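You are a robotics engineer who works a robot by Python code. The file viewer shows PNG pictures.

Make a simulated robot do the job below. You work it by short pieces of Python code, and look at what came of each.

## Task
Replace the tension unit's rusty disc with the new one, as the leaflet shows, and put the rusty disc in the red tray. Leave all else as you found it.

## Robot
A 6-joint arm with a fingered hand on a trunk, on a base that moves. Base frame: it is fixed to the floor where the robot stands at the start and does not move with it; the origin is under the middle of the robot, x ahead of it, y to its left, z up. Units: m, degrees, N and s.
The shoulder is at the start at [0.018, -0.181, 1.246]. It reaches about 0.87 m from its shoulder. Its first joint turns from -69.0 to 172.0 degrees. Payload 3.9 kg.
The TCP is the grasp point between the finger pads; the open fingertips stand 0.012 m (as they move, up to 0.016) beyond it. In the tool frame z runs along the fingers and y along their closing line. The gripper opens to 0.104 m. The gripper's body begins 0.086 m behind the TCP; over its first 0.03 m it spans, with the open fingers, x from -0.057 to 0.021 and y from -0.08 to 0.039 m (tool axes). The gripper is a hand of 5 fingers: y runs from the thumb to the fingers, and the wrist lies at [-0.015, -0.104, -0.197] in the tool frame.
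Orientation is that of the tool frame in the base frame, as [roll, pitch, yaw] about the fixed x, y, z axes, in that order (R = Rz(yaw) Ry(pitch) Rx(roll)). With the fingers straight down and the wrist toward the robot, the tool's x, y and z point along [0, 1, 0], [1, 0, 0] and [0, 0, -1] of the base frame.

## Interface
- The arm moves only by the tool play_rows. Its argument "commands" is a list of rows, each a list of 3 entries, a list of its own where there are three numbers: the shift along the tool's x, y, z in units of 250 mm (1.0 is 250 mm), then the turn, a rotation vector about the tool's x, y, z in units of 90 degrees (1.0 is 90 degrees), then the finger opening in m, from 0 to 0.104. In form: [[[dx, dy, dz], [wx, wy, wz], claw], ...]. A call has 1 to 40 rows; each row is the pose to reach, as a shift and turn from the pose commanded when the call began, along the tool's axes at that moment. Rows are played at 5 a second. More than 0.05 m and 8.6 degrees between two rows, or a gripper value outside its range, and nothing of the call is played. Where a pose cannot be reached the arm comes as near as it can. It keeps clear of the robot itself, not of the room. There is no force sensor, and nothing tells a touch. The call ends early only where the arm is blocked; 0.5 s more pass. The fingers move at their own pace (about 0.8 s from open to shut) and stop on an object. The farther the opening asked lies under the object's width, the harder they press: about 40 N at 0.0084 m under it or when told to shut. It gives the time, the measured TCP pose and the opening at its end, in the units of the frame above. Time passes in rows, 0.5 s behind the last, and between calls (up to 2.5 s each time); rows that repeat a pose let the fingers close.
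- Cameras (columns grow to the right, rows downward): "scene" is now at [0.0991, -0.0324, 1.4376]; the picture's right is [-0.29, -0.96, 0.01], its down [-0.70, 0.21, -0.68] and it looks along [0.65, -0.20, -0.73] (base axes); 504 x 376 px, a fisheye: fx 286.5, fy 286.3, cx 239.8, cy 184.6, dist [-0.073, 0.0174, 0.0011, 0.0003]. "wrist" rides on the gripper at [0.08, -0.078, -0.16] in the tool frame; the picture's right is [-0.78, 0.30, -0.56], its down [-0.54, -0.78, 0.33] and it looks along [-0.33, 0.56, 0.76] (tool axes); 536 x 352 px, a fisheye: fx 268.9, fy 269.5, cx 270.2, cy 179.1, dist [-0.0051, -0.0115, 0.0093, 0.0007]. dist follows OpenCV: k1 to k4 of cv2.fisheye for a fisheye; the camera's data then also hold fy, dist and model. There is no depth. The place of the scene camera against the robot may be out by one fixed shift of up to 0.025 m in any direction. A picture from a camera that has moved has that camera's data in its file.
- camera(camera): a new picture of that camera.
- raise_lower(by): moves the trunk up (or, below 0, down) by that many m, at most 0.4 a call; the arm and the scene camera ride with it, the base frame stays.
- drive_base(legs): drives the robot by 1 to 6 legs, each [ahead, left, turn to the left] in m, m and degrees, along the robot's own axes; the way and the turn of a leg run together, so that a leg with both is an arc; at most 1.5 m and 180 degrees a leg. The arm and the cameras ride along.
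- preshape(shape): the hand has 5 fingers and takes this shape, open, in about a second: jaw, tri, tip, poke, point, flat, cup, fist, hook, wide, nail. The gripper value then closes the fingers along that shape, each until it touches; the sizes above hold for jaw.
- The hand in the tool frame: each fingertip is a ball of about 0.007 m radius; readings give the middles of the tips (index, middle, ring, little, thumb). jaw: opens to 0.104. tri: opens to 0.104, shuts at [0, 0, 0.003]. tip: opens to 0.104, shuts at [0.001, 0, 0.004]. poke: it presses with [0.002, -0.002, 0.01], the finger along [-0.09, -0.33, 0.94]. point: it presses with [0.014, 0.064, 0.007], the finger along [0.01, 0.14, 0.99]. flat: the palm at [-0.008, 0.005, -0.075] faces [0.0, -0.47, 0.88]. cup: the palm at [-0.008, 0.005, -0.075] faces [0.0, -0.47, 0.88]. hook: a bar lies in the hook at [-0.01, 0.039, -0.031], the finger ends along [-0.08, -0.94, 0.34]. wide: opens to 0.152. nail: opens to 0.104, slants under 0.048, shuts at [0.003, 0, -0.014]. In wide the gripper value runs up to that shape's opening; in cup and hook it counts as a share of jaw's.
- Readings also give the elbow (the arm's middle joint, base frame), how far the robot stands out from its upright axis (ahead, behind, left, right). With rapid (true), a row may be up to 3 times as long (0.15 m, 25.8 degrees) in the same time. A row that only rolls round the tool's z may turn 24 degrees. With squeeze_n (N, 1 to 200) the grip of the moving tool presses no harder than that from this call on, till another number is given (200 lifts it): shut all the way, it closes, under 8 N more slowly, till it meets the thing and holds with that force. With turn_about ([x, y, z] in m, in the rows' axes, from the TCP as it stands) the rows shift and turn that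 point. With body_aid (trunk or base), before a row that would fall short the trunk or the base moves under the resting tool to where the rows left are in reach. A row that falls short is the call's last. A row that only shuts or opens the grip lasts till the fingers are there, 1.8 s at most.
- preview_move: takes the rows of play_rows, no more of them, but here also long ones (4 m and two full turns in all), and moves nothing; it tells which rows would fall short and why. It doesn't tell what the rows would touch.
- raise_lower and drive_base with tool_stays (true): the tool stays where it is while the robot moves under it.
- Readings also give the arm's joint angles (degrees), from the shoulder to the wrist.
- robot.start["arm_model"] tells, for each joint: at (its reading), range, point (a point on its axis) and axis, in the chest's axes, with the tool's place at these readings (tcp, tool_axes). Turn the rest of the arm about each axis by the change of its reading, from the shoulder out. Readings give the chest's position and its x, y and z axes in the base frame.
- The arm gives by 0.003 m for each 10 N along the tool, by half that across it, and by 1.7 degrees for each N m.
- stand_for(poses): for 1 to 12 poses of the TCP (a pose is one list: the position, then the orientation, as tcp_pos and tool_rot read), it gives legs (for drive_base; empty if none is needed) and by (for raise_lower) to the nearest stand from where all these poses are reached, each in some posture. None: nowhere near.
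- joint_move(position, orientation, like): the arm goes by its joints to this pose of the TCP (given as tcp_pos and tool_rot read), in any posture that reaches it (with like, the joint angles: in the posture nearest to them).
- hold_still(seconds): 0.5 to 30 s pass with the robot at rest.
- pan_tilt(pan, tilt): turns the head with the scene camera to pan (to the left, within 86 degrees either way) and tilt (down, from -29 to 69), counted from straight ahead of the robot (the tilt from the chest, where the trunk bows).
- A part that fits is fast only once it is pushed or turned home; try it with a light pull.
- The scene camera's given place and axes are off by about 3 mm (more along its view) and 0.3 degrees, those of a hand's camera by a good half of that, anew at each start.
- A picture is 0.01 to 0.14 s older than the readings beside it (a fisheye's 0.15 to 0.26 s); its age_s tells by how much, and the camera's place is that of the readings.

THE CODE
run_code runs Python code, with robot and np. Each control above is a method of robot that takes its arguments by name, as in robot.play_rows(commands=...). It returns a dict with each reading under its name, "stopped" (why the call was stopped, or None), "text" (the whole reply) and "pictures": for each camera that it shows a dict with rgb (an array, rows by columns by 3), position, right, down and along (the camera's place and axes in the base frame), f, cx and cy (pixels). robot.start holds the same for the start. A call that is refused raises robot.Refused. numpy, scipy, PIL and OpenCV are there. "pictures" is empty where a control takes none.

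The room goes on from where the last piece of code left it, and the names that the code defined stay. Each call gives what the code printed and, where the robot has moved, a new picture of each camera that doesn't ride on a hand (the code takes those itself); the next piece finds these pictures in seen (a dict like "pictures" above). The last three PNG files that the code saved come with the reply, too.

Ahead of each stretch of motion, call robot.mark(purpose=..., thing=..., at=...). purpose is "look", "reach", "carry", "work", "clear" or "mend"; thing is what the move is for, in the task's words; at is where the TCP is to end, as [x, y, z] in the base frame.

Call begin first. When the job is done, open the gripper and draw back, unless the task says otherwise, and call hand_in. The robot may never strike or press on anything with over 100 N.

Request:
begin()

```text
The code runs in /workdir/runs/start0.
time: 0.0
tcp_pos: [0.3728, -0.2848, 0.9381]
tool_rot: [-180.0, 0.0, 90.0]
grip_width: 0.1038
shape: jaw
fingertips: [[0.0061, 0.0576, 0.003], [-0.0108, 0.0587, 0.0034], [-0.0283, 0.0588, -0.0006], [-0.0424, 0.0568, -0.0192], [-0.0003, -0.059, 0.0019]]
joint angles: [-4.7, 31.3, 0.0, 141.4, 22.1, -93.2, 23.9]
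elbow: [0.0191, -0.3529, 0.9609]
trunk travel left (down, up): [-0.35, 0.107]
robot x, y, heading: [-0.0021, 0.0037, 0.1]
stands out: [0.449, 0.284, 0.284, 0.429]
chest position: [-0.0206, -0.0026, 1.2449]
chest axes: [[0.9995, 0.0001, -0.0317], [0.0, 1.0, 0.0029], [0.0317, -0.0029, 0.9995]]
head pan, tilt: [-16.6, 45.4]
at 0 s; pictures: scene
```

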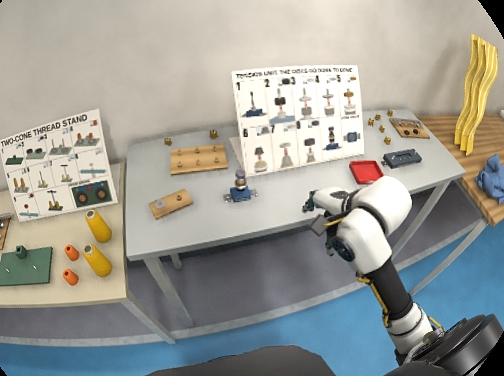

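```python
import numpy as np, cv2
from PIL import Image
s=robot.start
print({k:v for k,v in s.items() if k not in('pictures','text')})
p=s['pictures']['scene']
print({k:v for k,v in p.items() if k!='rgb'})
im=Image.fromarray(p['rgb']); im.resize((1512,1128),Image.BICUBIC).save('a.png')
im.crop((220,55,380,215)).resize((1120,1120),Image.BICUBIC).save('b.png')
w=robot.camera(camera='wrist')
pw=w['pictures']['wrist']
print({k:v for k,v in pw.items() if k!='rgb'})
Image.fromarray(pw['rgb']).resize((1072,704),Image.BICUBIC).save('c.png')
```

```text
{'stopped': None, 'time': 0.0, 'tcp_pos': [0.3728, -0.2848, 0.9381], 'tool_rot': [-180.0, 0.0, 90.0], 'grip_width': 0.1038, 'shape': 'jaw', 'fingertips': [[0.0061, 0.0576, 0.003], [-0.0108, 0.0587, 0.0034], [-0.0283, 0.0588, -0.0006], [-0.0424, 0.0568, -0.0192], [-0.0003, -0.059, 0.0019]], 'joint angles': [-4.7, 31.3, 0.0, 141.4, 22.1, -93.2, 23.9], 'elbow': [0.0191, -0.3529, 0.9609], 'trunk travel left (down, up)': [-0.35, 0.107], 'robot x, y, heading': [-0.0021, 0.0037, 0.1], 'stands out': [0.449, 0.284, 0.284, 0.429], 'chest position': [-0.0206, -0.0026, 1.2449], 'chest axes': [[0.9995, 0.0001, -0.0317], [0.0, 1.0, 0.0029], [0.0317, -0.0029, 0.9995]], 'head pan, tilt': [-16.6, 45.4], 'arm_model': {'at': [-4.66, 31.26, 0.0, 141.39, 22.09, -93.22, 23.88], 'range': [[-66.0, 170.0], [-23.0, 147.0], [0.0, 0.0], [2.0, 144.0], [-164.0, 164.0], [-115.0, 115.0], [-172.0, 172.0]], 'point': [[0.0399, -0.108, 0.0014], [0.0399, -0.1777, 0.0016], [0.033, -0.2294, -0.0829], [0.0467, -0.3502, -0.2823], [0.1342, -0.3205, -0.2405], [0.2931, -0.2929, -0.0981], [0.3276, -0.2931, -0.141]], 'axis': [[-0.0001, -1.0, 0.0029], [-0.9967, 0.0003, 0.0813], [0.0, 0.0, 0.0], [0.0421, -0.8534, 0.5196], [0.6764, 0.4071, 0.6138], [0.3156, -0.9132, 0.2579], [0.6265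, -0.0036, -0.7794]], 'slides': [False, False, False, False, False, False, False], 'tcp': [0.4037, -0.2788, -0.2921], 'tool_axes': [[-0.0001, 1.0, -0.0047], [0.9995, 0.0002, 0.0313], [0.0313, -0.0047, -0.9995]]}}
{'position': array([ 0.0991, -0.0324,  1.4376]), 'right': array([-0.2861, -0.9582,  0.0063]), 'down': array([-0.7038,  0.2057, -0.68  ]), 'along': array([ 0.6502, -0.199 , -0.7332]), 'f': 286.5, 'cx': 239.8, 'cy': 184.6, 'fy': 286.3, 'dist': array([-0.073 ,  0.0174,  0.0011,  0.0003]), 'model': 'fisheye', 'age_s': 0.205}
{'position': array([ 0.2949, -0.2061,  1.0986]), 'right': array([ 0.2965, -0.7767,  0.5558]), 'down': array([-0.7768, -0.5346, -0.3327]), 'along': array([ 0.5555, -0.3331, -0.7618]), 'f': 268.9, 'cx': 270.2, 'cy': 179.1, 'fy': 269.5, 'dist': array([-0.0051, -0.0115,  0.0093,  0.0007]), 'model': 'fisheye', 'age_s': 0.192}
at 0 s; pictures: a.png, b.png, c.png
```

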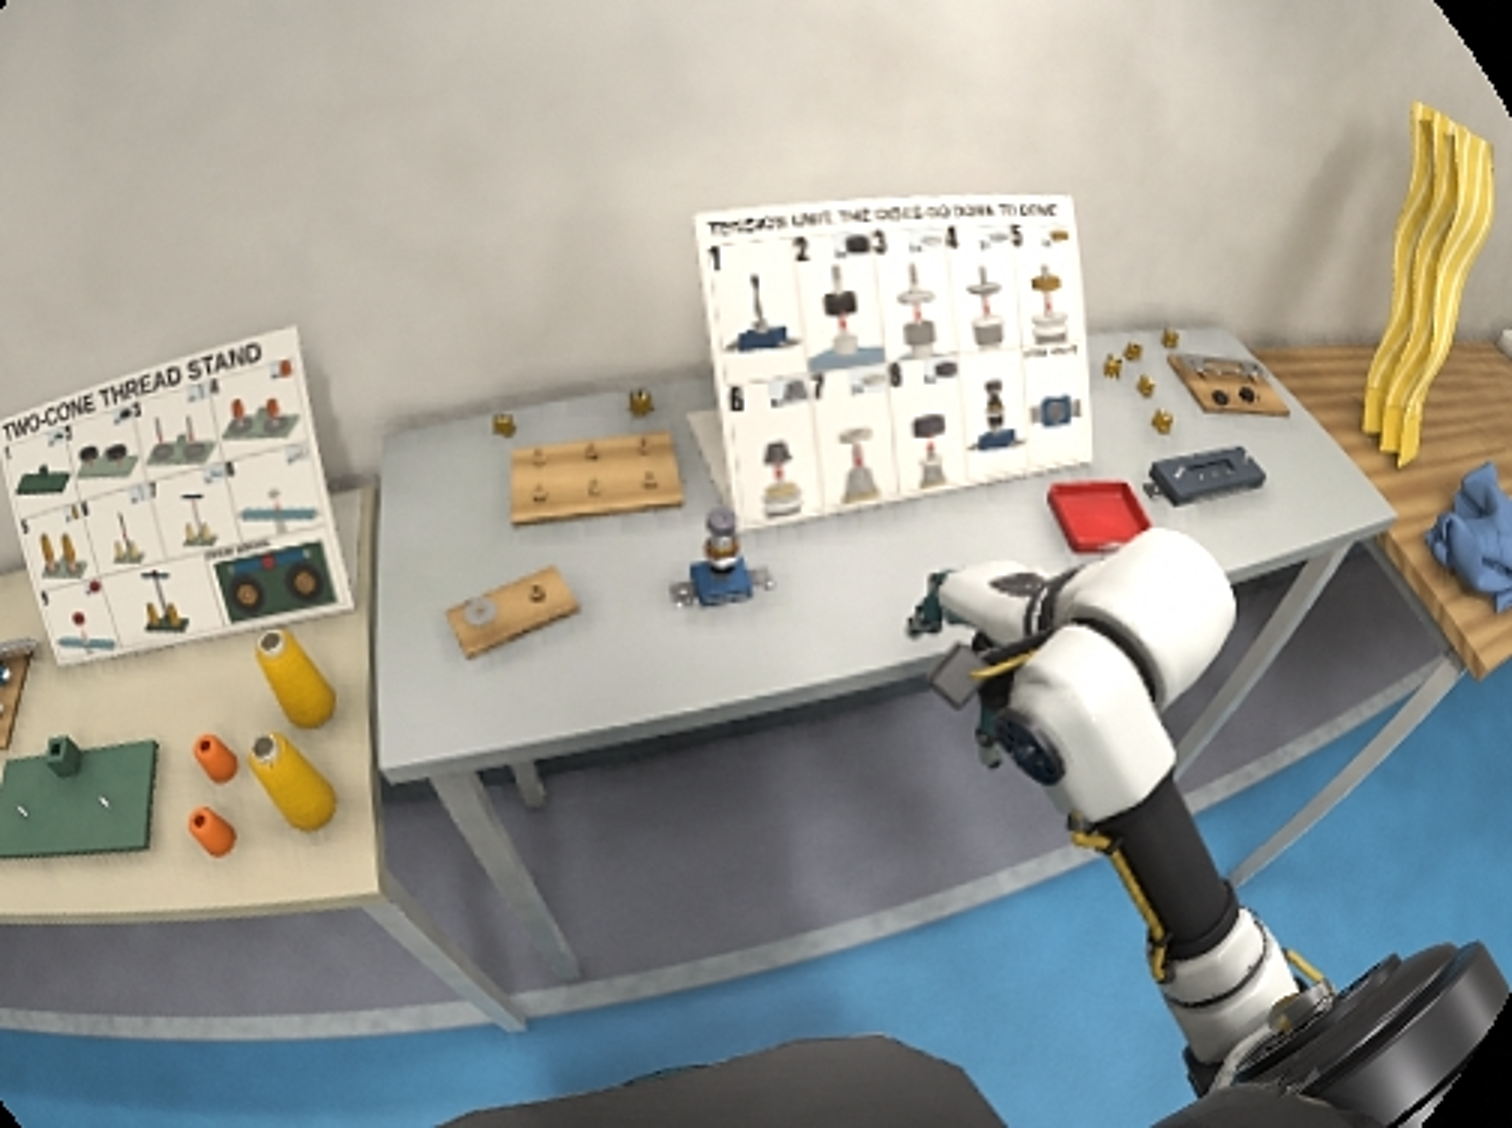

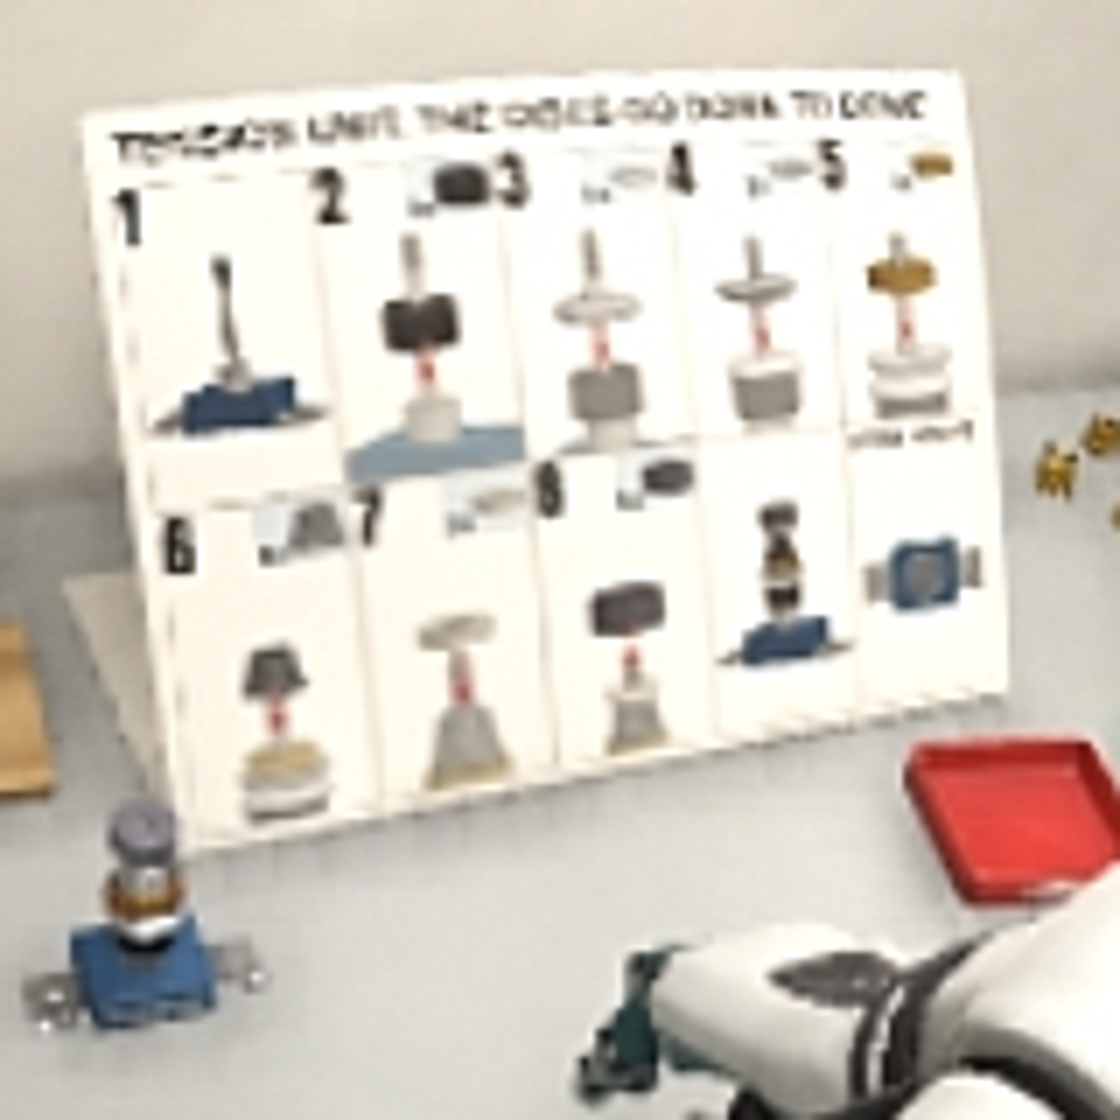

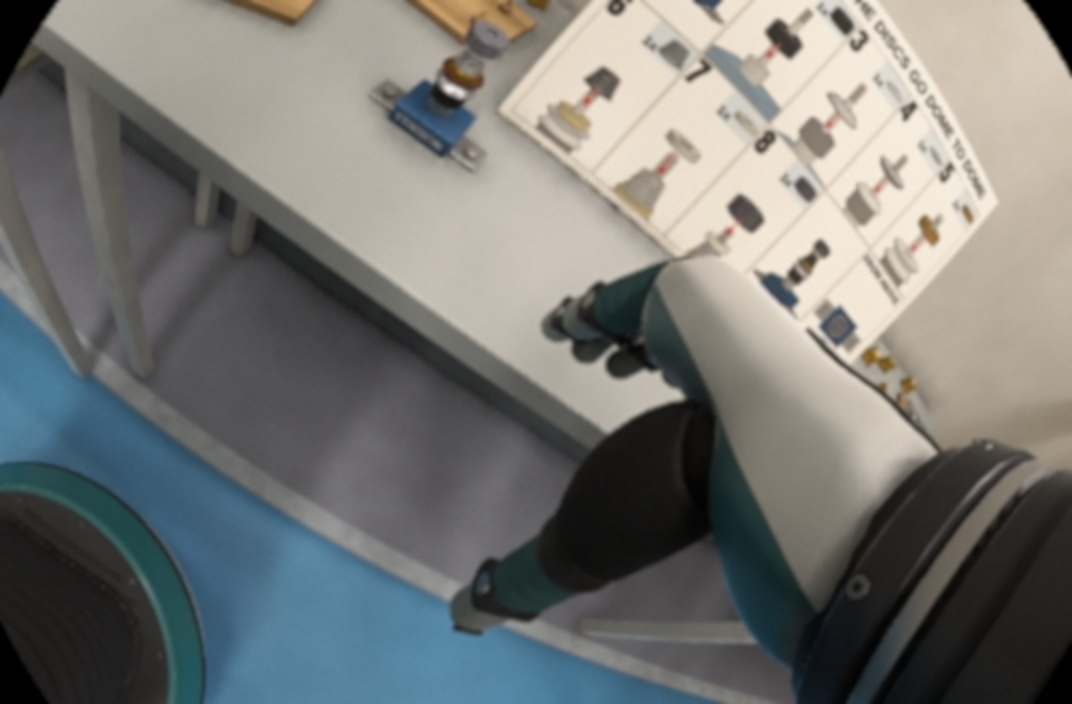

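```python
from scipy.spatial.transform import Rotation as Rot
def Kof(p): return np.array([[p['f'],0,p['cx']],[0,p['fy'],p['cy']],[0,0,1.]])
def Rof(p):
    M=np.stack([p['right'],p['down'],p['along']],1).astype(float)
    u,_,vt=np.linalg.svd(M); return u@vt
def ray(p,u,v):
    x=(u-p['cx'])/p['f']; y=(v-p['cy'])/p['fy']; td=np.hypot(x,y); k=p['dist']; t=td
    for _ in range(20):
        t-= (t*(1+k[0]*t**2+k[1]*t**4+k[2]*t**6+k[3]*t**8)-td)/(1+3*k[0]*t**2+5*k[1]*t**4+7*k[2]*t**6+9*k[3]*t**8)
    d=np.array([np.sin(t)*x/max(td,1e-9),np.sin(t)*y/max(td,1e-9),np.cos(t)])
    return Rof(p)@d
def proj(p,P):
    P=np.asarray(P,float); q=(P-p['position'])@Rof(p)
    r=np.hypot(q[...,0],q[...,1]); t=np.arctan2(r,q[...,2]); k=p['dist']
    td=t*(1+k[0]*t**2+k[1]*t**4+k[2]*t**6+k[3]*t**8); s=td/np.maximum(r,1e-12)
    return np.stack([p['cx']+p['f']*q[...,0]*s,p['cy']+p['fy']*q[...,1]*s],-1)
def onz(p,u,v,z):
    d=ray(p,u,v); return p['position']+d*(z-p['position'][2])/d[2]
def tri(obs):
    A=np.zeros((3,3));b=np.zeros(3)
    for p,u,v in obs:
        d=ray(p,u,v);M=np.eye(3)-np.outer(d,d);A+=M;b+=M@p['position']
    X=np.linalg.solve(A,b)
    return X,[np.round(proj(p,X)-[u,v],1) for p,u,v in obs]
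def view(p,C,half,n=900,up=(0,0,1),interp=cv2.INTER_CUBIC):
    # virtual pinhole view looking at C, half = half-width in m at C
    C=np.asarray(C,float);a=C-p['position'];a/=np.linalg.norm(a)
    r=np.cross(a,up);r/=np.linalg.norm(r);d=np.cross(a,r)
    g=np.linspace(-half,half,n);X,Y=np.meshgrid(g,g)
    P=C+X[...,None]*r+Y[...,None]*d
    uv=proj(p,P).astype(np.float32)
    return cv2.remap(p['rgb'],uv[...,0],uv[...,1],interp)
def crop(p,x0,y0,x1,y1,s,name=None):
    im=cv2.resize(p['rgb'][y0:y1,x0:x1],None,fx=s,fy=s,interpolation=cv2.INTER_CUBIC)
    if name: Image.fromarray(im).save(name)
    return im
S0=p;W0=pw
for nm,o in dict(top=[(S0,240.0,172),(W0,244,18)],Lscrew=[(S0,227.5,198.5),(W0,192.5,47.5)],Rscrew=[(S0,255.5,193),(W0,234,77)],leafcorner=[(S0,245.5,177),(W0,250,54)],leafTR=[(S0,357,65),(W0,498.5,101)]).items():
    print(nm,tri(o))
crop(S0,140,120,280,230,8,'a.png')
crop(W0,170,0,290,100,9,'b.png')
Image.fromarray(view(W0,[0.72,-0.33,0.88],0.22,1200)).save('c.png')
```

```text
top (array([ 0.57457087, -0.17641211,  0.94336614]), [array([-0.7,  1.1]), array([ 2.7, -0.5])])
Lscrew (array([ 0.56451532, -0.14158499,  0.86854981]), [array([-0.1,  0.3]), array([ 0.6, -0.3])])
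Rscrew (array([ 0.54587173, -0.21008681,  0.88622736]), [array([-0.4,  1. ]), array([ 2.2, -0.7])])
leafcorner (array([ 0.62086894, -0.20748259,  0.87361584]), [array([-0.3,  0.4]), array([ 1. , -0.2])])
leafTR (array([ 0.79420895, -0.63863989,  1.11576923]), [array([-1.7, -0.4]), array([1.3, 2.4])])
at 0 s; pictures: a.png, b.png, c.png
```

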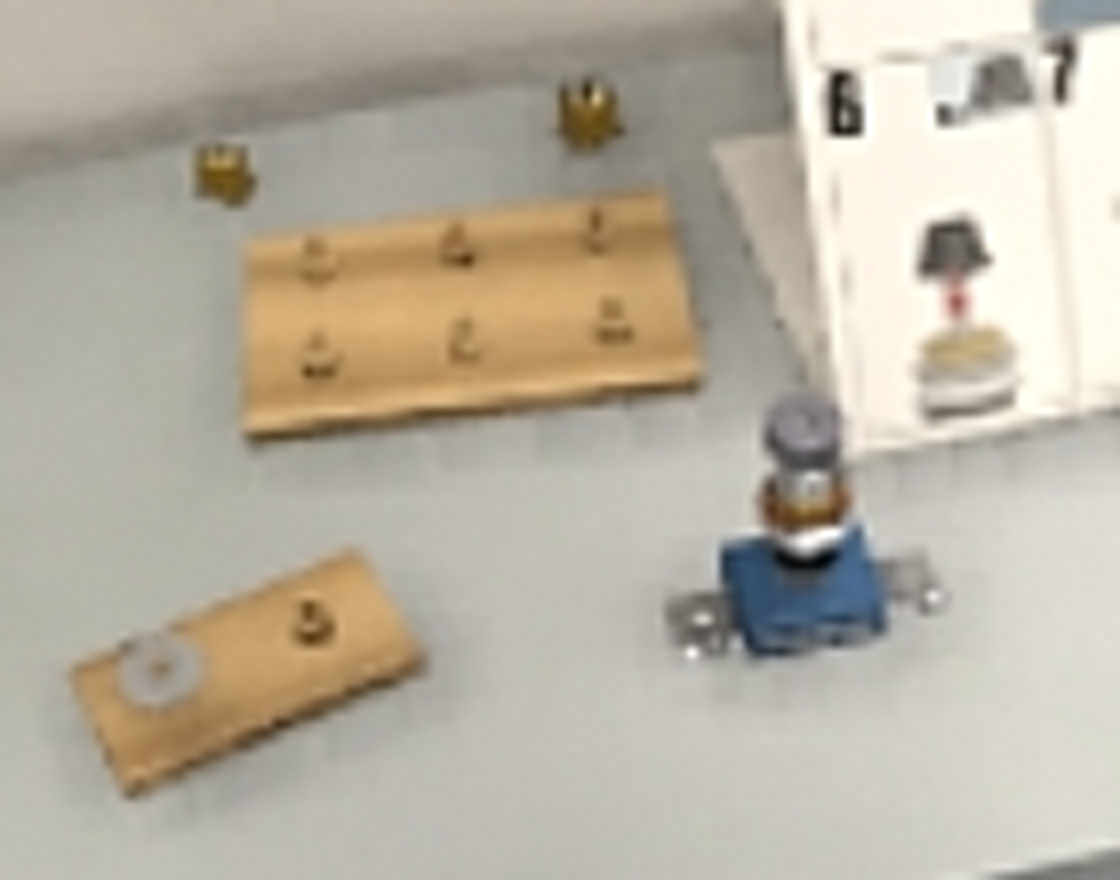

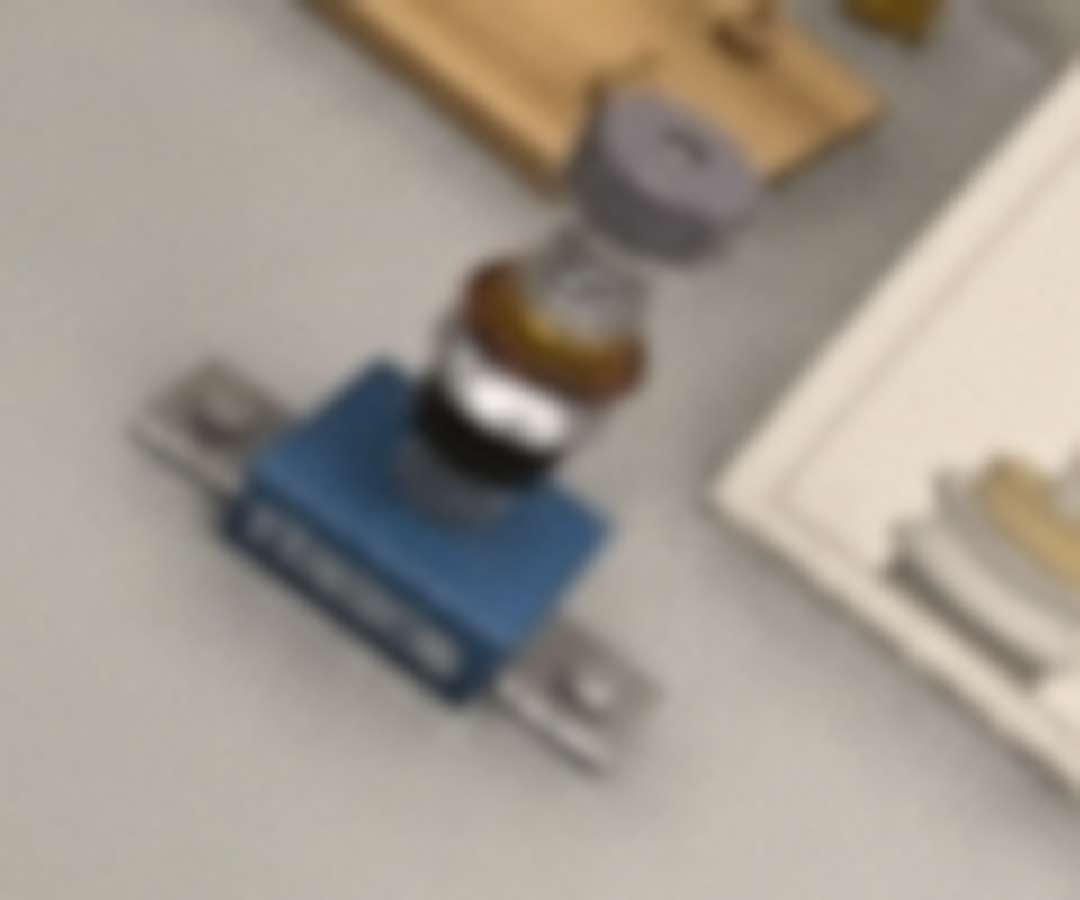

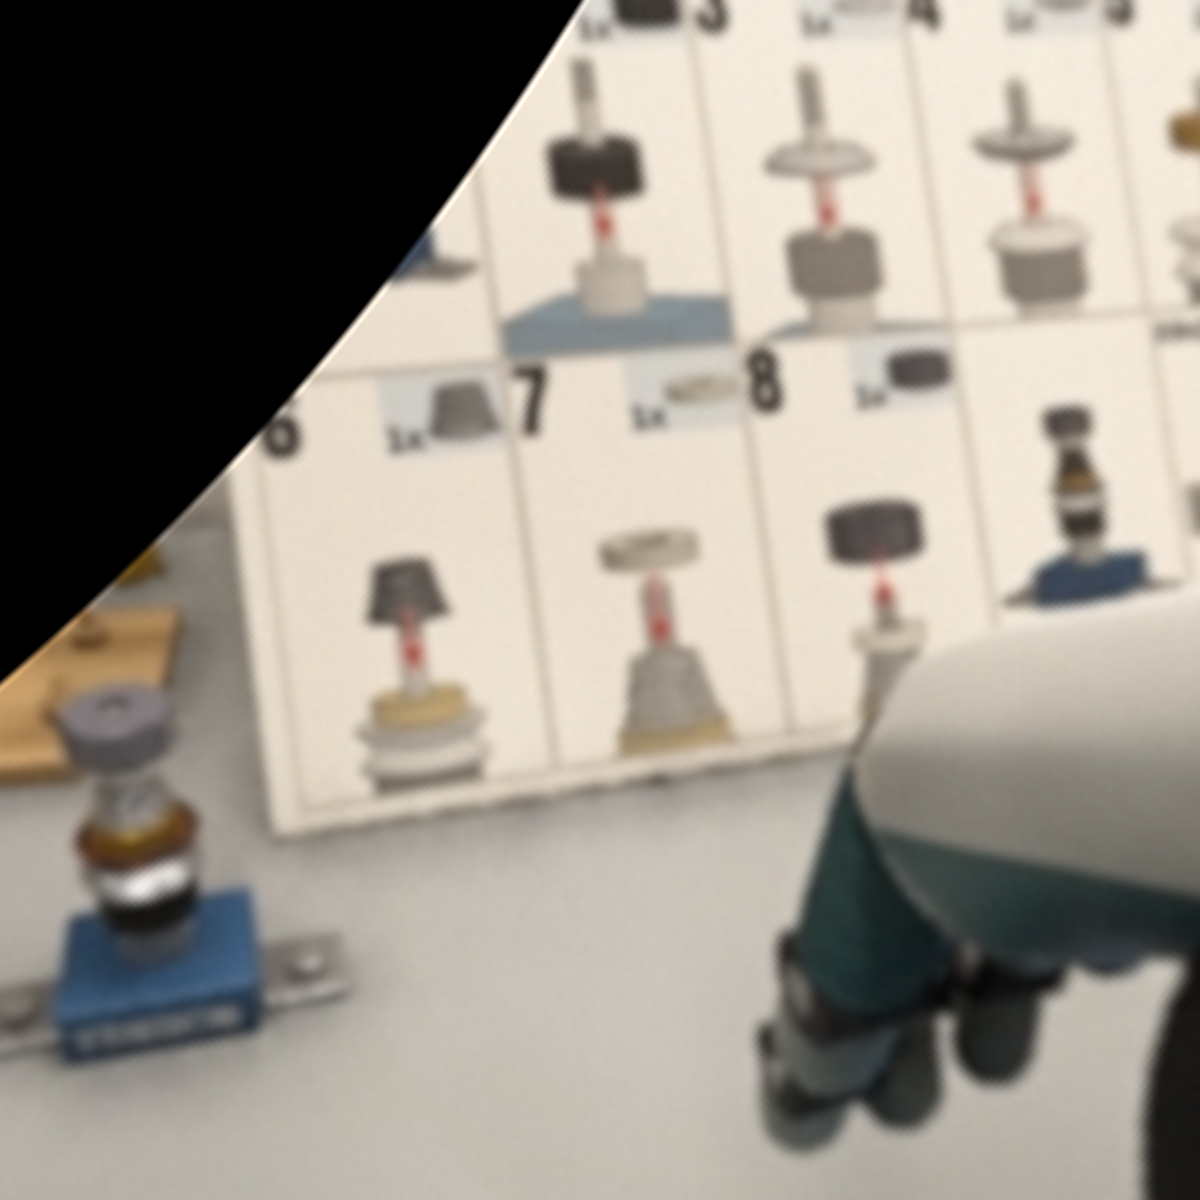

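```python
def Rtool(r): return Rot.from_euler('xyz',r['tool_rot'],degrees=True).as_matrix()
R0=Rtool(s); 
for t in s['fingertips']:
    P=np.array(s['tcp_pos'])+R0@t
    print(np.round(P,3),proj(S0,P).round(1),proj(W0,P).round(1))
for z in (0.84,0.86):
  print(z)
  for nm,(u,v) in dict(unit=(240.5,195),newdisc=(160,203.5),peg2=(179,198),p1=(180,166),p2=(198,163),p3=(216.5,161),p4=(180,153.5),p6=(214.5,149.5),tray=(366,172),tFL=(128,257),tFR=(464,172),tBL=(128,145),leafBL=(245.5,177),leafBR=(364,154)).items():
    print(' ',nm,onz(S0,u,v,z).round(3))
crop(S0,290,180,350,265,12,'a.png')
```

```text
[ 0.43  -0.279  0.935] [300.9 210.2] [277.  164.6]
[ 0.432 -0.296  0.935] [307.2 208.2] [292.2 174.7]
[ 0.432 -0.313  0.939] [314.2 205.3] [309.9 183.9]
[ 0.43  -0.327  0.957] [321.5 199.3] [335.8 187.5]
[ 0.314 -0.285  0.936] [325.6 251.2] [234.4 304.9]
0.84
  unit [ 0.591 -0.185  0.84 ]
  newdisc [0.623 0.037 0.84 ]
  peg2 [ 0.628 -0.018  0.84 ]
  p1 [ 0.756 -0.04   0.84 ]
  p2 [ 0.753 -0.097  0.84 ]
  p3 [ 0.745 -0.154  0.84 ]
  p4 [ 0.815 -0.048  0.84 ]
  p6 [ 0.801 -0.16   0.84 ]
  tray [ 0.567 -0.605  0.84 ]
  tFL [0.472 0.141 0.84 ]
  tFR [ 0.437 -1.104  0.84 ]
  tBL [0.923 0.13  0.84 ]
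  leafBL [ 0.653 -0.219  0.84 ]
  leafBR [ 0.647 -0.653  0.84 ]
0.86
  unit [ 0.575 -0.18   0.86 ]
  newdisc [0.605 0.035 0.86 ]
  peg2 [ 0.61  -0.019  0.86 ]
  p1 [ 0.734 -0.04   0.86 ]
  p2 [ 0.731 -0.094  0.86 ]
  p3 [ 0.723 -0.15   0.86 ]
  p4 [ 0.791 -0.047  0.86 ]
  p6 [ 0.777 -0.156  0.86 ]
  tray [ 0.552 -0.586  0.86 ]
  tFL [0.46  0.136 0.86 ]
  tFR [ 0.426 -1.069  0.86 ]
  tBL [0.896 0.125 0.86 ]
  leafBL [ 0.635 -0.213  0.86 ]
  leafBR [ 0.629 -0.632  0.86 ]
at 0 s; pictures: a.png
```

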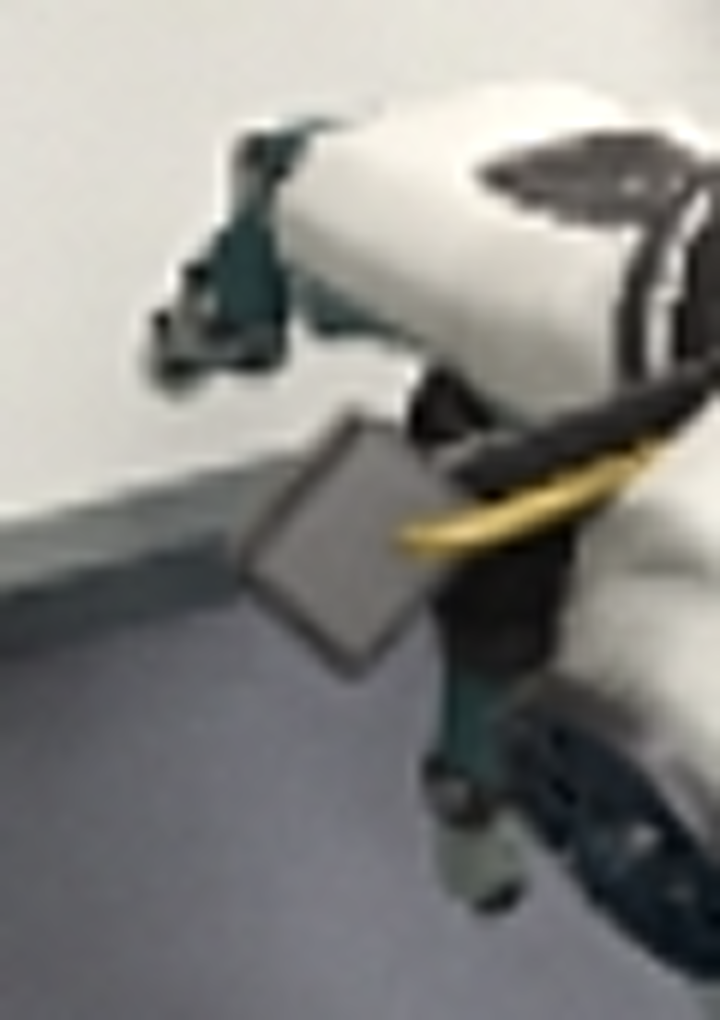

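```python
poses=[[0.575,-0.18,0.90,180,0,90],[0.575,-0.18,1.0,180,0,90],[0.734,-0.04,0.88,180,0,90],[0.79,-0.047,0.88,180,0,90],[0.777,-0.156,0.88,180,0,90],[0.777,-0.156,0.96,180,0,90],[0.605,0.035,0.88,180,0,90],[0.552,-0.586,0.88,180,0,90]]
r=robot.stand_for(poses=poses);print(r['text'])
AM=s['arm_model']
def fk(q):
    T=np.eye(4);pts=[]
    for i in range(7):
        a=np.array(AM['axis'][i]);p0=np.array(AM['point'][i])
        pts.append(T[:3,:3]@p0+T[:3,3])
        if np.linalg.norm(a)<.5: continue
        Ri=Rot.from_rotvec(a/np.linalg.norm(a)*np.radians(q[i]-AM['at'][i])).as_matrix()
        Ti=np.eye(4);Ti[:3,:3]=Ri;Ti[:3,3]=p0-Ri@p0;T=T@Ti
    return T[:3,:3]@AM['tcp']+T[:3,3],T[:3,:3]@np.array(AM['tool_axes']).T,pts
from scipy.optimize import least_squares
def ik(P,R,chest,cax,q0=None):
    C=np.array(cax).T;Pc=C.T@(np.array(P)-chest);Rc=C.T@R
    idx=[0,1,3,4,5,6];q0=np.array(q0 if q0 is not None else AM['at'],float)
    lo=np.array(AM['range'])[idx,0];hi=np.array(AM['range'])[idx,1]
    def f(x):
        q=np.zeros(7);q[idx]=x;p_,R_,_=fk(q)
        return np.r_[(p_-Pc)*1000,Rot.from_matrix(R_@Rc.T).as_rotvec()*200]
    o=least_squares(f,np.clip(q0[idx],lo+.1,hi-.1),bounds=(lo,hi));q=np.zeros(7);q[idx]=o.x
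    el=C@fk(q)[2][3]+chest
    return q.round(0),round(float(np.linalg.norm(o.fun)),1),el.round(3)
for dx,dy in((0.10,0),(0.13,0.0),(0.13,0.05)):
  print(dx,dy)
  for ps in poses:
    print(' ',ps[:3],ik(ps[:3],Rot.from_euler('xyz',ps[3:],degrees=True).as_matrix(),np.array(s['chest position'])+[dx,dy,0],s['chest axes']))
```

```text
legs: None
by: None
0.1 0
  [0.575, -0.18, 0.9] (array([ 15., -12.,   0., 116., -11., -91.,  -5.]), 0.0, array([ 0.22 , -0.111,  0.936]))
  [0.575, -0.18, 1.0] (array([  27.,  -14.,    0.,  121.,  -14., -109.,   -7.]), 0.0, array([ 0.285, -0.103,  0.967]))
  [0.734, -0.04, 0.88] (array([ 39., -23.,   0.,  67., -25., -69.,  10.]), 0.0, array([ 0.327, -0.052,  1.019]))
  [0.79, -0.047, 0.88] (array([ 51., -18.,   0.,  46., -21., -60.,  15.]), 0.0, array([ 0.378, -0.076,  1.063]))
  [0.777, -0.156, 0.88] (array([ 46.,  -8.,   0.,  60.,  -9., -67.,   4.]), 0.0, array([ 0.369, -0.134,  1.03 ]))
  [0.777, -0.156, 0.96] (array([ 50.,  -9.,   0.,  67.,  -9., -79.,   3.]), 0.0, array([ 0.384, -0.131,  1.051]))
  [0.605, 0.035, 0.88] (array([ 26., -23.,   0.,  91.,  -5., -85.,  -1.]), 91.7, array([ 0.27 , -0.051,  0.978]))
  [0.552, -0.586, 0.88] (array([  5.,  63.,   0.,  82.,  68., -53.,  -9.]), 0.0, array([ 0.158, -0.476,  1.098]))
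0.13 0.0
  [0.575, -0.18, 0.9] (array([ 10., -14.,   0., 122., -12., -93.,  -7.]), 0.0, array([ 0.227, -0.101,  0.931]))
  [0.575, -0.18, 1.0] (array([  24.,  -16.,    0.,  127.,  -16., -112.,  -10.]), 0.0, array([ 0.299, -0.091,  0.962]))
  [0.734, -0.04, 0.88] (array([ 35., -23.,   0.,  75., -22., -73.,   6.]), 12.0, array([ 0.339, -0.051,  1.005]))
  [0.79, -0.047, 0.88] (array([ 44., -20.,   0.,  58., -22., -66.,  12.]), 0.0, array([ 0.38 , -0.065,  1.035]))
  [0.777, -0.156, 0.88] (array([ 40.,  -9.,   0.,  71.,  -9., -72.,   3.]), 0.0, array([ 0.374, -0.129,  1.005]))
  [0.777, -0.156, 0.96] (array([ 45., -10.,   0.,  77., -10., -83.,   2.]), 0.0, array([ 0.395, -0.125,  1.028]))
  [0.605, 0.035, 0.88] (array([ 21., -23.,   0.,  99.,  -2., -88.,  -3.]), 101.4, array([ 0.276, -0.051,  0.966]))
  [0.552, -0.586, 0.88] (array([-12.,  76.,   0.,  88.,  78., -38.,  -3.]), 0.0, array([ 0.159, -0.502,  1.162]))
0.13 0.05
  [0.575, -0.18, 0.9] (array([  9.,   1.,   0., 124.,   1., -94.,   1.]), 0.0, array([ 0.222, -0.136,  0.921]))
  [0.575, -0.18, 1.0] (array([  23.,    1.,    0.,  130.,    1., -114.,    1.]), 0.0, array([ 0.296, -0.136,  0.947]))
  [0.734, -0.04, 0.88] (array([ 33., -19.,   0.,  80., -20., -74.,   3.]), 0.0, array([ 0.335, -0.021,  0.992]))
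  [0.79, -0.047, 0.88] (array([ 43., -15.,   0.,  63., -16., -68.,   7.]), 0.0, array([ 0.382, -0.044,  1.024]))
  [0.777, -0.156, 0.88] (array([ 40.,  -3.,   0.,  72.,  -3., -73.,   1.]), 0.0, array([ 0.376, -0.115,  1.003]))
  [0.777, -0.156, 0.96] (array([ 45.,  -3.,   0.,  78.,  -3., -84.,   1.]), 0.0, array([ 0.398, -0.114,  1.025]))
  [0.605, 0.035, 0.88] (array([ 18., -23.,   0., 104.,  -8., -88.,  -5.]), 71.8, array([ 0.263, -0.001,  0.96 ]))
  [0.552, -0.586, 0.88] (array([  2.,  69.,   0.,  74.,  81., -49., -19.]), 0.0, array([ 0.18 , -0.44 ,  1.127]))
at 0 s; pictures: scene
```

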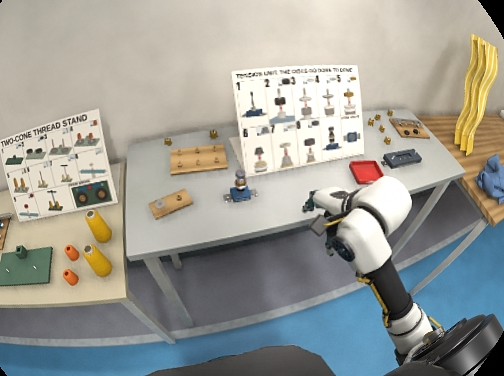

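```python
print('left table leg foot',onz(S0,172,342,0).round(3),'grey leg foot',onz(S0,190,326,0).round(3),'rear',onz(S0,178,268,0).round(3))
for z in (0.75,0.8,0.86): print(z,'left table corner',onz(S0,126,297,z).round(3),onz(S0,124,162,z).round(3))
print('W grey leg foot',onz(W0,71,187,0).round(3),'left leg',onz(W0,41,187,0).round(3))
print(tri([(S0,190,326),(W0,71,187)]),tri([(S0,172,342),(W0,41,187)]))
def RY(yaw): return Rot.from_euler('xyz',[180,0,yaw],degrees=True).as_matrix()
for dx,dy,dz in((0.08,0.0,0),(0.10,0.03,0),(0.1,0.0,0.05)):
  print(dx,dy,dz)
  for ps,yaws in zip(poses,[(105,120),(105,120),(105,120),(105,120),(105,120),(120,),(120,135),(60,75)]):
    for yw in yaws: print(' ',ps[:3],yw,ik(ps[:3],RY(yw),np.array(s['chest position'])+[dx,dy,dz],s['chest axes']))
```

```text
left table leg foot [0.435 0.214 0.   ] grey leg foot [0.504 0.102 0.   ] rear [0.859 0.094 0.   ]
0.75 left table corner [0.404 0.186 0.75 ] [0.945 0.17  0.75 ]
0.8 left table corner [0.382 0.17  0.8  ] [0.883 0.156 0.8  ]
0.86 left table corner [0.356 0.151 0.86 ] [0.81  0.138 0.86 ]
W grey leg foot [0.512 0.104 0.   ] left leg [0.436 0.215 0.   ]
(array([ 0.5093718 ,  0.10361888, -0.00504466]), [array([-0.5, -0.6]), array([-0.1,  0.9])]) (array([0.43459916, 0.21333906, 0.0038707 ]), [array([-0.1, -0.1]), array([-0. ,  0.2])])
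0.08 0.0 0
  [0.575, -0.18, 0.9] 105 (array([ 18.,  -5.,   0., 113.,   5., -94., -13.]), 0.0, array([ 0.22 , -0.153,  0.937]))
  [0.575, -0.18, 0.9] 120 (array([ 20.,   1.,   0., 112.,  19., -97., -22.]), 0.0, array([ 0.229, -0.189,  0.939]))
  [0.575, -0.18, 1.0] 105 (array([  30.,   -5.,    0.,  119.,    4., -111.,  -11.]), 0.0, array([ 0.281, -0.149,  0.968]))
  [0.575, -0.18, 1.0] 120 (array([  31.,    2.,    0.,  118.,   21., -113.,  -16.]), 0.0, array([ 0.285, -0.191,  0.969]))
  [0.734, -0.04, 0.88] 105 (array([ 44., -19.,   0.,  62., -10., -68.,  -6.]), 0.0, array([ 0.331, -0.075,  1.031]))
  [0.734, -0.04, 0.88] 120 (array([ 46., -15.,   0.,  61.,   2., -72., -23.]), 0.0, array([ 0.343, -0.092,  1.037]))
  [0.79, -0.047, 0.88] 105 (array([ 59., -15.,   0.,  35.,  -6., -56.,  -4.]), 0.0, array([ 0.383, -0.096,  1.095]))
  [0.79, -0.047, 0.88] 120 (array([ 63., -12.,   0.,  29.,   8., -56., -24.]), 0.0, array([ 0.398, -0.111,  1.116]))
  [0.777, -0.156, 0.88] 105 (array([ 52.,  -5.,   0.,  51.,   5., -65., -13.]), 0.0, array([ 0.372, -0.154,  1.057]))
  [0.777, -0.156, 0.88] 120 (array([ 56.,  -2.,   0.,  45.,  17., -67., -31.]), 0.0, array([ 0.386, -0.17 ,  1.077]))
  [0.777, -0.156, 0.96] 120 (array([ 59.,  -2.,   0.,  54.,  16., -79., -27.]), 0.0, array([ 0.393, -0.169,  1.09 ]))
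  [0.605, 0.035, 0.88] 120 (array([ 28., -23.,   0.,  89.,   4., -86., -26.]), 48.8, array([ 0.261, -0.051,  0.985]))
  [0.605, 0.035, 0.88] 135 (array([ 29., -23.,   0.,  88.,   8., -90., -38.]), 31.2, array([ 0.267, -0.051,  0.989]))
  [0.552, -0.586, 0.88] 60 (array([ 10.,  52.,   0.,  85.,  35., -62.,  29.]), 0.0, array([ 0.159, -0.442,  1.049]))
  [0.552, -0.586, 0.88] 75 (array([ 10.,  56.,   0.,  82.,  49., -57.,  10.]), 0.0, array([ 0.155, -0.455,  1.066]))
0.1 0.03 0
  [0.575, -0.18, 0.9] 105 (array([ 15.,   3.,   0., 118.,  12., -94., -10.]), 0.0, array([ 0.221, -0.166,  0.929]))
  [0.575, -0.18, 0.9] 120 (array([ 16.,  10.,   0., 117.,  27., -96., -18.]), 0.0, array([ 0.227, -0.205,  0.935]))
  [0.575, -0.18, 1.0] 105 (array([  27.,    3.,    0.,  124.,   13., -112.,   -6.]), 0.0, array([ 0.285, -0.169,  0.957]))
  [0.575, -0.18, 1.0] 120 (array([  27.,   12.,    0.,  123.,   31., -111.,  -10.]), 0.0, array([ 0.284, -0.217,  0.964]))
  [0.734, -0.04, 0.88] 105 (array([ 39., -17.,   0.,  71.,  -8., -73.,  -9.]), 0.0, array([ 0.335, -0.056,  1.011]))
  [0.734, -0.04, 0.88] 120 (array([ 41., -13.,   0.,  70.,   5., -77., -24.]), 0.0, array([ 0.348, -0.076,  1.015]))
  [0.79, -0.047, 0.88] 105 (array([ 51., -13.,   0.,  50.,  -4., -63.,  -7.]), 0.0, array([ 0.384, -0.076,  1.057]))
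  [0.79, -0.047, 0.88] 120 (array([ 54., -10.,   0.,  47.,   9., -66., -25.]), 0.0, array([ 0.396, -0.093,  1.07 ]))
  [0.777, -0.156, 0.88] 105 (array([ 47.,  -2.,   0.,  60.,   8., -70., -15.]), 0.0, array([ 0.377, -0.141,  1.035]))
  [0.777, -0.156, 0.88] 120 (array([ 51.,   1.,   0.,  55.,  20., -72., -31.]), 0.0, array([ 0.389, -0.158,  1.051]))
  [0.777, -0.156, 0.96] 120 (array([ 55.,   1.,   0.,  63.,  19., -83., -28.]), 0.0, array([ 0.401, -0.158,  1.069]))
  [0.605, 0.035, 0.88] 120 (array([ 23., -23.,   0.,  97.,   2., -89., -28.]), 38.5, array([ 0.259, -0.021,  0.972]))
  [0.605, 0.035, 0.88] 135 (array([ 25., -23.,   0.,  96.,   6., -93., -40.]), 21.1, array([ 0.266, -0.021,  0.976]))
  [0.552, -0.586, 0.88] 60 (array([  6.,  58.,   0.,  83.,  41., -57.,  29.]), 0.0, array([ 0.161, -0.432,  1.073]))
  [0.552, -0.586, 0.88] 75 (array([  6.,  61.,   0.,  80.,  56., -53.,   8.]), 0.0, array([ 0.161, -0.441,  1.089]))
0.1 0.0 0.05
  [0.575, -0.18, 0.9] 105 (array([ 11.,  -5.,   0., 113.,   5., -86., -15.]), 0.0, array([ 0.201, -0.153,  0.974]))
  [0.575, -0.18, 0.9] 120 (array([ 12.,   1.,   0., 112.,  19., -89., -24.]), 0.0, array([ 0.21 , -0.188,  0.975]))
  [0.575, -0.18, 1.0] 105 (array([  21.,   -6.,    0.,  121.,    4., -104.,  -13.]), 0.0, array([ 0.255, -0.148,  0.993]))
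  [0.575, -0.18, 1.0] 120 (array([  22.,    2.,    0.,  121.,   20., -106.,  -18.]), 0.0, array([ 0.261, -0.191,  0.994]))
  [0.734, -0.04, 0.88] 105 (array([ 38., -19.,   0.,  63., -11., -63.,  -7.]), 0.0, array([ 0.328, -0.074,  1.059]))
  [0.734, -0.04, 0.88] 120 (array([ 40., -16.,   0.,  62.,   2., -67., -24.]), 0.0, array([ 0.341, -0.092,  1.063]))
  [0.79, -0.047, 0.88] 105 (array([ 52., -15.,   0.,  37.,  -7., -52.,  -4.]), 0.0, array([ 0.385, -0.095,  1.115]))
  [0.79, -0.047, 0.88] 120 (array([ 56., -12.,   0.,  33.,   8., -54., -25.]), 0.0, array([ 0.4  , -0.11 ,  1.132]))
  [0.777, -0.156, 0.88] 105 (array([ 46.,  -5.,   0.,  52.,   5., -61., -14.]), 0.0, array([ 0.372, -0.154,  1.08 ]))
  [0.777, -0.156, 0.88] 120 (array([ 50.,  -2.,   0.,  47.,  18., -63., -32.]), 0.0, array([ 0.386, -0.17 ,  1.097]))
  [0.777, -0.156, 0.96] 120 (array([ 52.,  -2.,   0.,  59.,  16., -76., -28.]), 0.0, array([ 0.391, -0.169,  1.104]))
  [0.605, 0.035, 0.88] 120 (array([ 22., -23.,   0.,  89.,   5., -80., -29.]), 47.8, array([ 0.25 , -0.051,  1.018]))
  [0.605, 0.035, 0.88] 135 (array([ 23., -23.,   0.,  88.,   8., -84., -41.]), 30.4, array([ 0.258, -0.051,  1.022]))
  [0.552, -0.586, 0.88] 60 (array([  5.,  50.,   0.,  83.,  33., -55.,  30.]), 0.0, array([ 0.161, -0.436,  1.086]))
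  [0.552, -0.586, 0.88] 75 (array([  5.,  54.,   0.,  81.,  48., -51.,  10.]), 0.0, array([ 0.159, -0.448,  1.103]))
at 0 s; pictures: none, as the robot has not moved
```

```python
def chest_at(dx,dy,h,dz=0):
    Rz=Rot.from_euler('z',h,degrees=True).as_matrix()
    return Rz@np.array(s['chest position'])+[dx,dy,dz],(Rz@np.array(s['chest axes']).T).T
for dx,dy,h,dz in((0.06,0.05,12,0),(0.06,0.08,12,0.03),(0.05,0.03,20,0.03)):
  print(dx,dy,h,dz);c,a=chest_at(dx,dy,h,dz)
  for ps,yaws in zip(poses,[(105,120),(105,120),(105,120),(105,120),(105,),(105,),(105,120,135),(60,75)]):
    for yw in yaws: print(' ',ps[:3],yw,ik(ps[:3],RY(yw),c,a))
```

```text
0.06 0.05 12 0
  [0.575, -0.18, 0.9] 105 (array([  5.,  33.,   0., 119.,  29., -82.,  13.]), 0.0, array([ 0.2  , -0.288,  0.969]))
  [0.575, -0.18, 0.9] 120 (array([  5.,  40.,   0., 117.,  44., -77.,   1.]), 0.0, array([ 0.205, -0.321,  0.993]))
  [0.575, -0.18, 1.0] 105 (array([ 15.,  42.,   0., 127.,  39., -94.,  21.]), 0.0, array([ 0.245, -0.321,  1.011]))
  [0.575, -0.18, 1.0] 120 (array([ 13.,  51.,   0., 124.,  55., -85.,  11.]), 0.0, array([ 0.239, -0.359,  1.047]))
  [0.734, -0.04, 0.88] 105 (array([ 39.,   1.,   0.,  74.,   3., -74.,  -3.]), 0.0, array([ 0.336, -0.081,  0.999]))
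  [0.734, -0.04, 0.88] 120 (array([ 41.,   4.,   0.,  72.,  15., -76., -19.]), 0.0, array([ 0.347, -0.099,  1.007]))
  [0.79, -0.047, 0.88] 105 (array([ 51.,   3.,   0.,  52.,   5., -64.,  -5.]), 0.0, array([ 0.383, -0.081,  1.051]))
  [0.79, -0.047, 0.88] 120 (array([ 54.,   5.,   0.,  48.,  18., -66., -23.]), 0.0, array([ 0.395, -0.095,  1.066]))
  [0.777, -0.156, 0.88] 105 (array([ 46.,  15.,   0.,  60.,  18., -68., -11.]), 0.0, array([ 0.373, -0.154,  1.036]))
  [0.777, -0.156, 0.96] 105 (array([ 50.,  16.,   0.,  67.,  18., -80.,  -9.]), 0.0, array([ 0.387, -0.157,  1.056]))
  [0.605, 0.035, 0.88] 105 (array([ 21., -18.,   0., 101., -15., -83.,  -6.]), 0.0, array([0.223, 0.005, 0.957]))
  [0.605, 0.035, 0.88] 120 (array([ 22., -13.,   0., 102.,  -2., -87., -18.]), 0.0, array([ 0.238, -0.021,  0.953]))
  [0.605, 0.035, 0.88] 135 (array([ 24.,  -8.,   0., 101.,  11., -92., -28.]), 0.0, array([ 0.256, -0.047,  0.953]))
  [0.552, -0.586, 0.88] 60 (array([-32.,  86.,   0.,  75.,  63., -27.,  50.]), 7.7, array([ 0.198, -0.443,  1.211]))
  [0.552, -0.586, 0.88] 75 (array([-35.,  92.,   0.,  71.,  99., -20.,   9.]), 4.4, array([ 0.215, -0.44 ,  1.235]))
0.06 0.08 12 0.03
  [0.575, -0.18, 0.9] 105 (array([  0.,  39.,   0., 115.,  33., -72.,  13.]), 0.0, array([ 0.183, -0.289,  1.015]))
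  [0.575, -0.18, 0.9] 120 (array([  1.,  45.,   0., 113.,  48., -68.,  -2.]), 0.0, array([ 0.19 , -0.314,  1.038]))
  [0.575, -0.18, 1.0] 105 (array([  6.,  53.,   0., 124.,  44., -80.,  24.]), 0.0, array([ 0.213, -0.34 ,  1.076]))
  [0.575, -0.18, 1.0] 120 (array([  4.,  60.,   0., 121.,  59., -71.,  10.]), 0.0, array([ 0.213, -0.366,  1.113]))
  [0.734, -0.04, 0.88] 105 (array([ 37.,   5.,   0.,  72.,   7., -70.,  -5.]), 0.0, array([ 0.331, -0.074,  1.021]))
  [0.734, -0.04, 0.88] 120 (array([ 39.,   8.,   0.,  70.,  20., -72., -21.]), 0.0, array([ 0.342, -0.091,  1.031]))
  [0.79, -0.047, 0.88] 105 (array([ 50.,   6.,   0.,  49.,   9., -60.,  -8.]), 0.0, array([ 0.382, -0.069,  1.076]))
  [0.79, -0.047, 0.88] 120 (array([ 54.,   8.,   0.,  43.,  21., -62., -27.]), 0.0, array([ 0.396, -0.082,  1.096]))
  [0.777, -0.156, 0.88] 105 (array([ 46.,  17.,   0.,  54.,  22., -63., -15.]), 0.0, array([ 0.373, -0.139,  1.069]))
  [0.777, -0.156, 0.96] 105 (array([ 48.,  19.,   0.,  64.,  21., -75., -11.]), 0.0, array([ 0.381, -0.146,  1.081]))
  [0.605, 0.035, 0.88] 105 (array([ 18., -12.,   0., 101., -10., -80.,  -5.]), 0.0, array([0.217, 0.   , 0.972]))
  [0.605, 0.035, 0.88] 120 (array([ 19.,  -7.,   0., 102.,   4., -83., -17.]), 0.0, array([ 0.23 , -0.026,  0.97 ]))
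  [0.605, 0.035, 0.88] 135 (array([ 21.,  -2.,   0., 100.,  17., -87., -29.]), 0.0, array([ 0.248, -0.051,  0.972]))
  [0.552, -0.586, 0.88] 60 (array([ -9.,  71.,   0.,  65.,  60., -37.,  27.]), 0.0, array([ 0.19 , -0.396,  1.161]))
  [0.552, -0.586, 0.88] 75 (array([ -3.,  71.,   0.,  58.,  80., -39.,  -6.]), 0.0, array([ 0.201, -0.393,  1.163]))
0.05 0.03 20 0.03
  [0.575, -0.18, 0.9] 105 (array([ -8.,  45.,   0., 120.,  29., -68.,  28.]), 0.0, array([ 0.201, -0.357,  1.04 ]))
  [0.575, -0.18, 0.9] 120 (array([-10.,  54.,   0., 118.,  44., -59.,  14.]), 0.0, array([ 0.212, -0.387,  1.077]))
  [0.575, -0.18, 1.0] 105 (array([-13.,  77.,   0., 129.,  43., -62.,  51.]), 3.1, array([ 0.25 , -0.432,  1.195]))
  [0.575, -0.18, 1.0] 120 (array([-12.,  81.,   0., 126.,  56., -53.,  32.]), 10.2, array([ 0.258, -0.434,  1.218]))
  [0.734, -0.04, 0.88] 105 (array([ 34.,   8.,   0.,  75.,   6., -70.,   3.]), 0.0, array([ 0.334, -0.11 ,  1.013]))
  [0.734, -0.04, 0.88] 120 (array([ 35.,  12.,   0.,  74.,  19., -72., -13.]), 0.0, array([ 0.344, -0.127,  1.021]))
  [0.79, -0.047, 0.88] 105 (array([ 46.,  10.,   0.,  54.,   8., -62.,  -1.]), 0.0, array([ 0.382, -0.1  ,  1.061]))
  [0.79, -0.047, 0.88] 120 (array([ 48.,  13.,   0.,  51.,  21., -63., -20.]), 0.0, array([ 0.394, -0.113,  1.074]))
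  [0.777, -0.156, 0.88] 105 (array([ 39.,  22.,   0.,  63.,  21., -65.,  -6.]), 0.0, array([ 0.369, -0.179,  1.049]))
  [0.777, -0.156, 0.96] 105 (array([ 42.,  24.,   0.,  72.,  22., -76.,  -3.]), 0.0, array([ 0.381, -0.187,  1.064]))
  [0.605, 0.035, 0.88] 105 (array([ 17., -10.,   0., 101., -12., -79.,   3.]), 0.0, array([ 0.22 , -0.041,  0.969]))
  [0.605, 0.035, 0.88] 120 (array([ 18.,  -5.,   0., 102.,   2., -82., -10.]), 0.0, array([ 0.234, -0.067,  0.966]))
  [0.605, 0.035, 0.88] 135 (array([ 19.,   1.,   0., 102.,  15., -85., -22.]), 0.0, array([ 0.252, -0.092,  0.969]))
  [0.552, -0.586, 0.88] 60 (array([-46.,  88.,   0.,  68.,  73., -18.,  51.]), 30.1, array([ 0.253, -0.44 ,  1.244]))
  [0.552, -0.586, 0.88] 75 (array([-54.,  98.,   0.,  56., 164., -18., -38.]), 17.0, array([ 0.293, -0.422,  1.275]))
at 0 s; pictures: none, as the robot has not moved
```

```python
robot.mark(purpose='reach',thing='tension unit',at=[0.475,-0.156,0.978])
r=robot.raise_lower(by=0.04);print(r['text'])
W1=robot.camera(camera='wrist')['pictures']['wrist']
r=robot.drive_base(legs=[[0.06,0.055,10]]);print(r['text'])
w=robot.camera(camera='wrist');W2=w['pictures']['wrist'];print(w.keys())
S2=robot.camera(camera='scene')['pictures']['scene']
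crop(W2,0,0,536,352,2.5,'a.png');crop(S2,130,60,400,260,5,'b.png')
```

```text
time: 1.2
tcp_pos: [0.3721, -0.2843, 0.9776]
tool_rot: [-179.9, 0.0, 90.0]
grip_width: 0.1038
shape: jaw
fingertips: [[0.0061, 0.0576, 0.003], [-0.0108, 0.0587, 0.0034], [-0.0283, 0.0588, -0.0006], [-0.0424, 0.0568, -0.0192], [-0.0003, -0.059, 0.0019]]
joint angles: [-4.6, 29.7, 0.0, 140.3, 21.5, -93.7, 22.5]
elbow: [0.0143, -0.3468, 0.9985]
trunk travel left (down, up): [-0.39, 0.067]
robot x, y, heading: [-0.0021, 0.0037, 0.1]
stands out: [0.448, 0.284, 0.284, 0.421]
chest position: [-0.0268, -0.0044, 1.2864]
chest axes: [[0.9999, 0.0, -0.0132], [0.0, 1.0, 0.003], [0.0132, -0.003, 0.9999]]
head pan, tilt: [-16.6, 45.4]
time: 3.0
tcp_pos: [0.4709, -0.1554, 0.9785]
tool_rot: [-179.9, -0.1, 100.0]
grip_width: 0.1039
shape: jaw
fingertips: [[0.0061, 0.0576, 0.003], [-0.0108, 0.0587, 0.0034], [-0.0283, 0.0588, -0.0006], [-0.0424, 0.0568, -0.0192], [-0.0003, -0.059, 0.0019]]
joint angles: [-4.6, 29.9, 0.0, 140.3, 21.7, -93.7, 22.6]
elbow: [0.1325, -0.2744, 1.0015]
trunk travel left (down, up): [-0.39, 0.067]
robot x, y, heading: [0.0569, 0.0589, 10.0]
stands out: [0.448, 0.307, 0.288, 0.422]
chest position: [0.0297, 0.0526, 1.287]
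chest axes: [[0.9848, 0.173, -0.0128], [-0.173, 0.9849, 0.0032], [0.0131, -0.0009, 0.9999]]
head pan, tilt: [-16.6, 45.4]
dict_keys(['stopped', 'text', 'taken', 'pictures'])
at 3 s; pictures: scene, a.png, b.png
```

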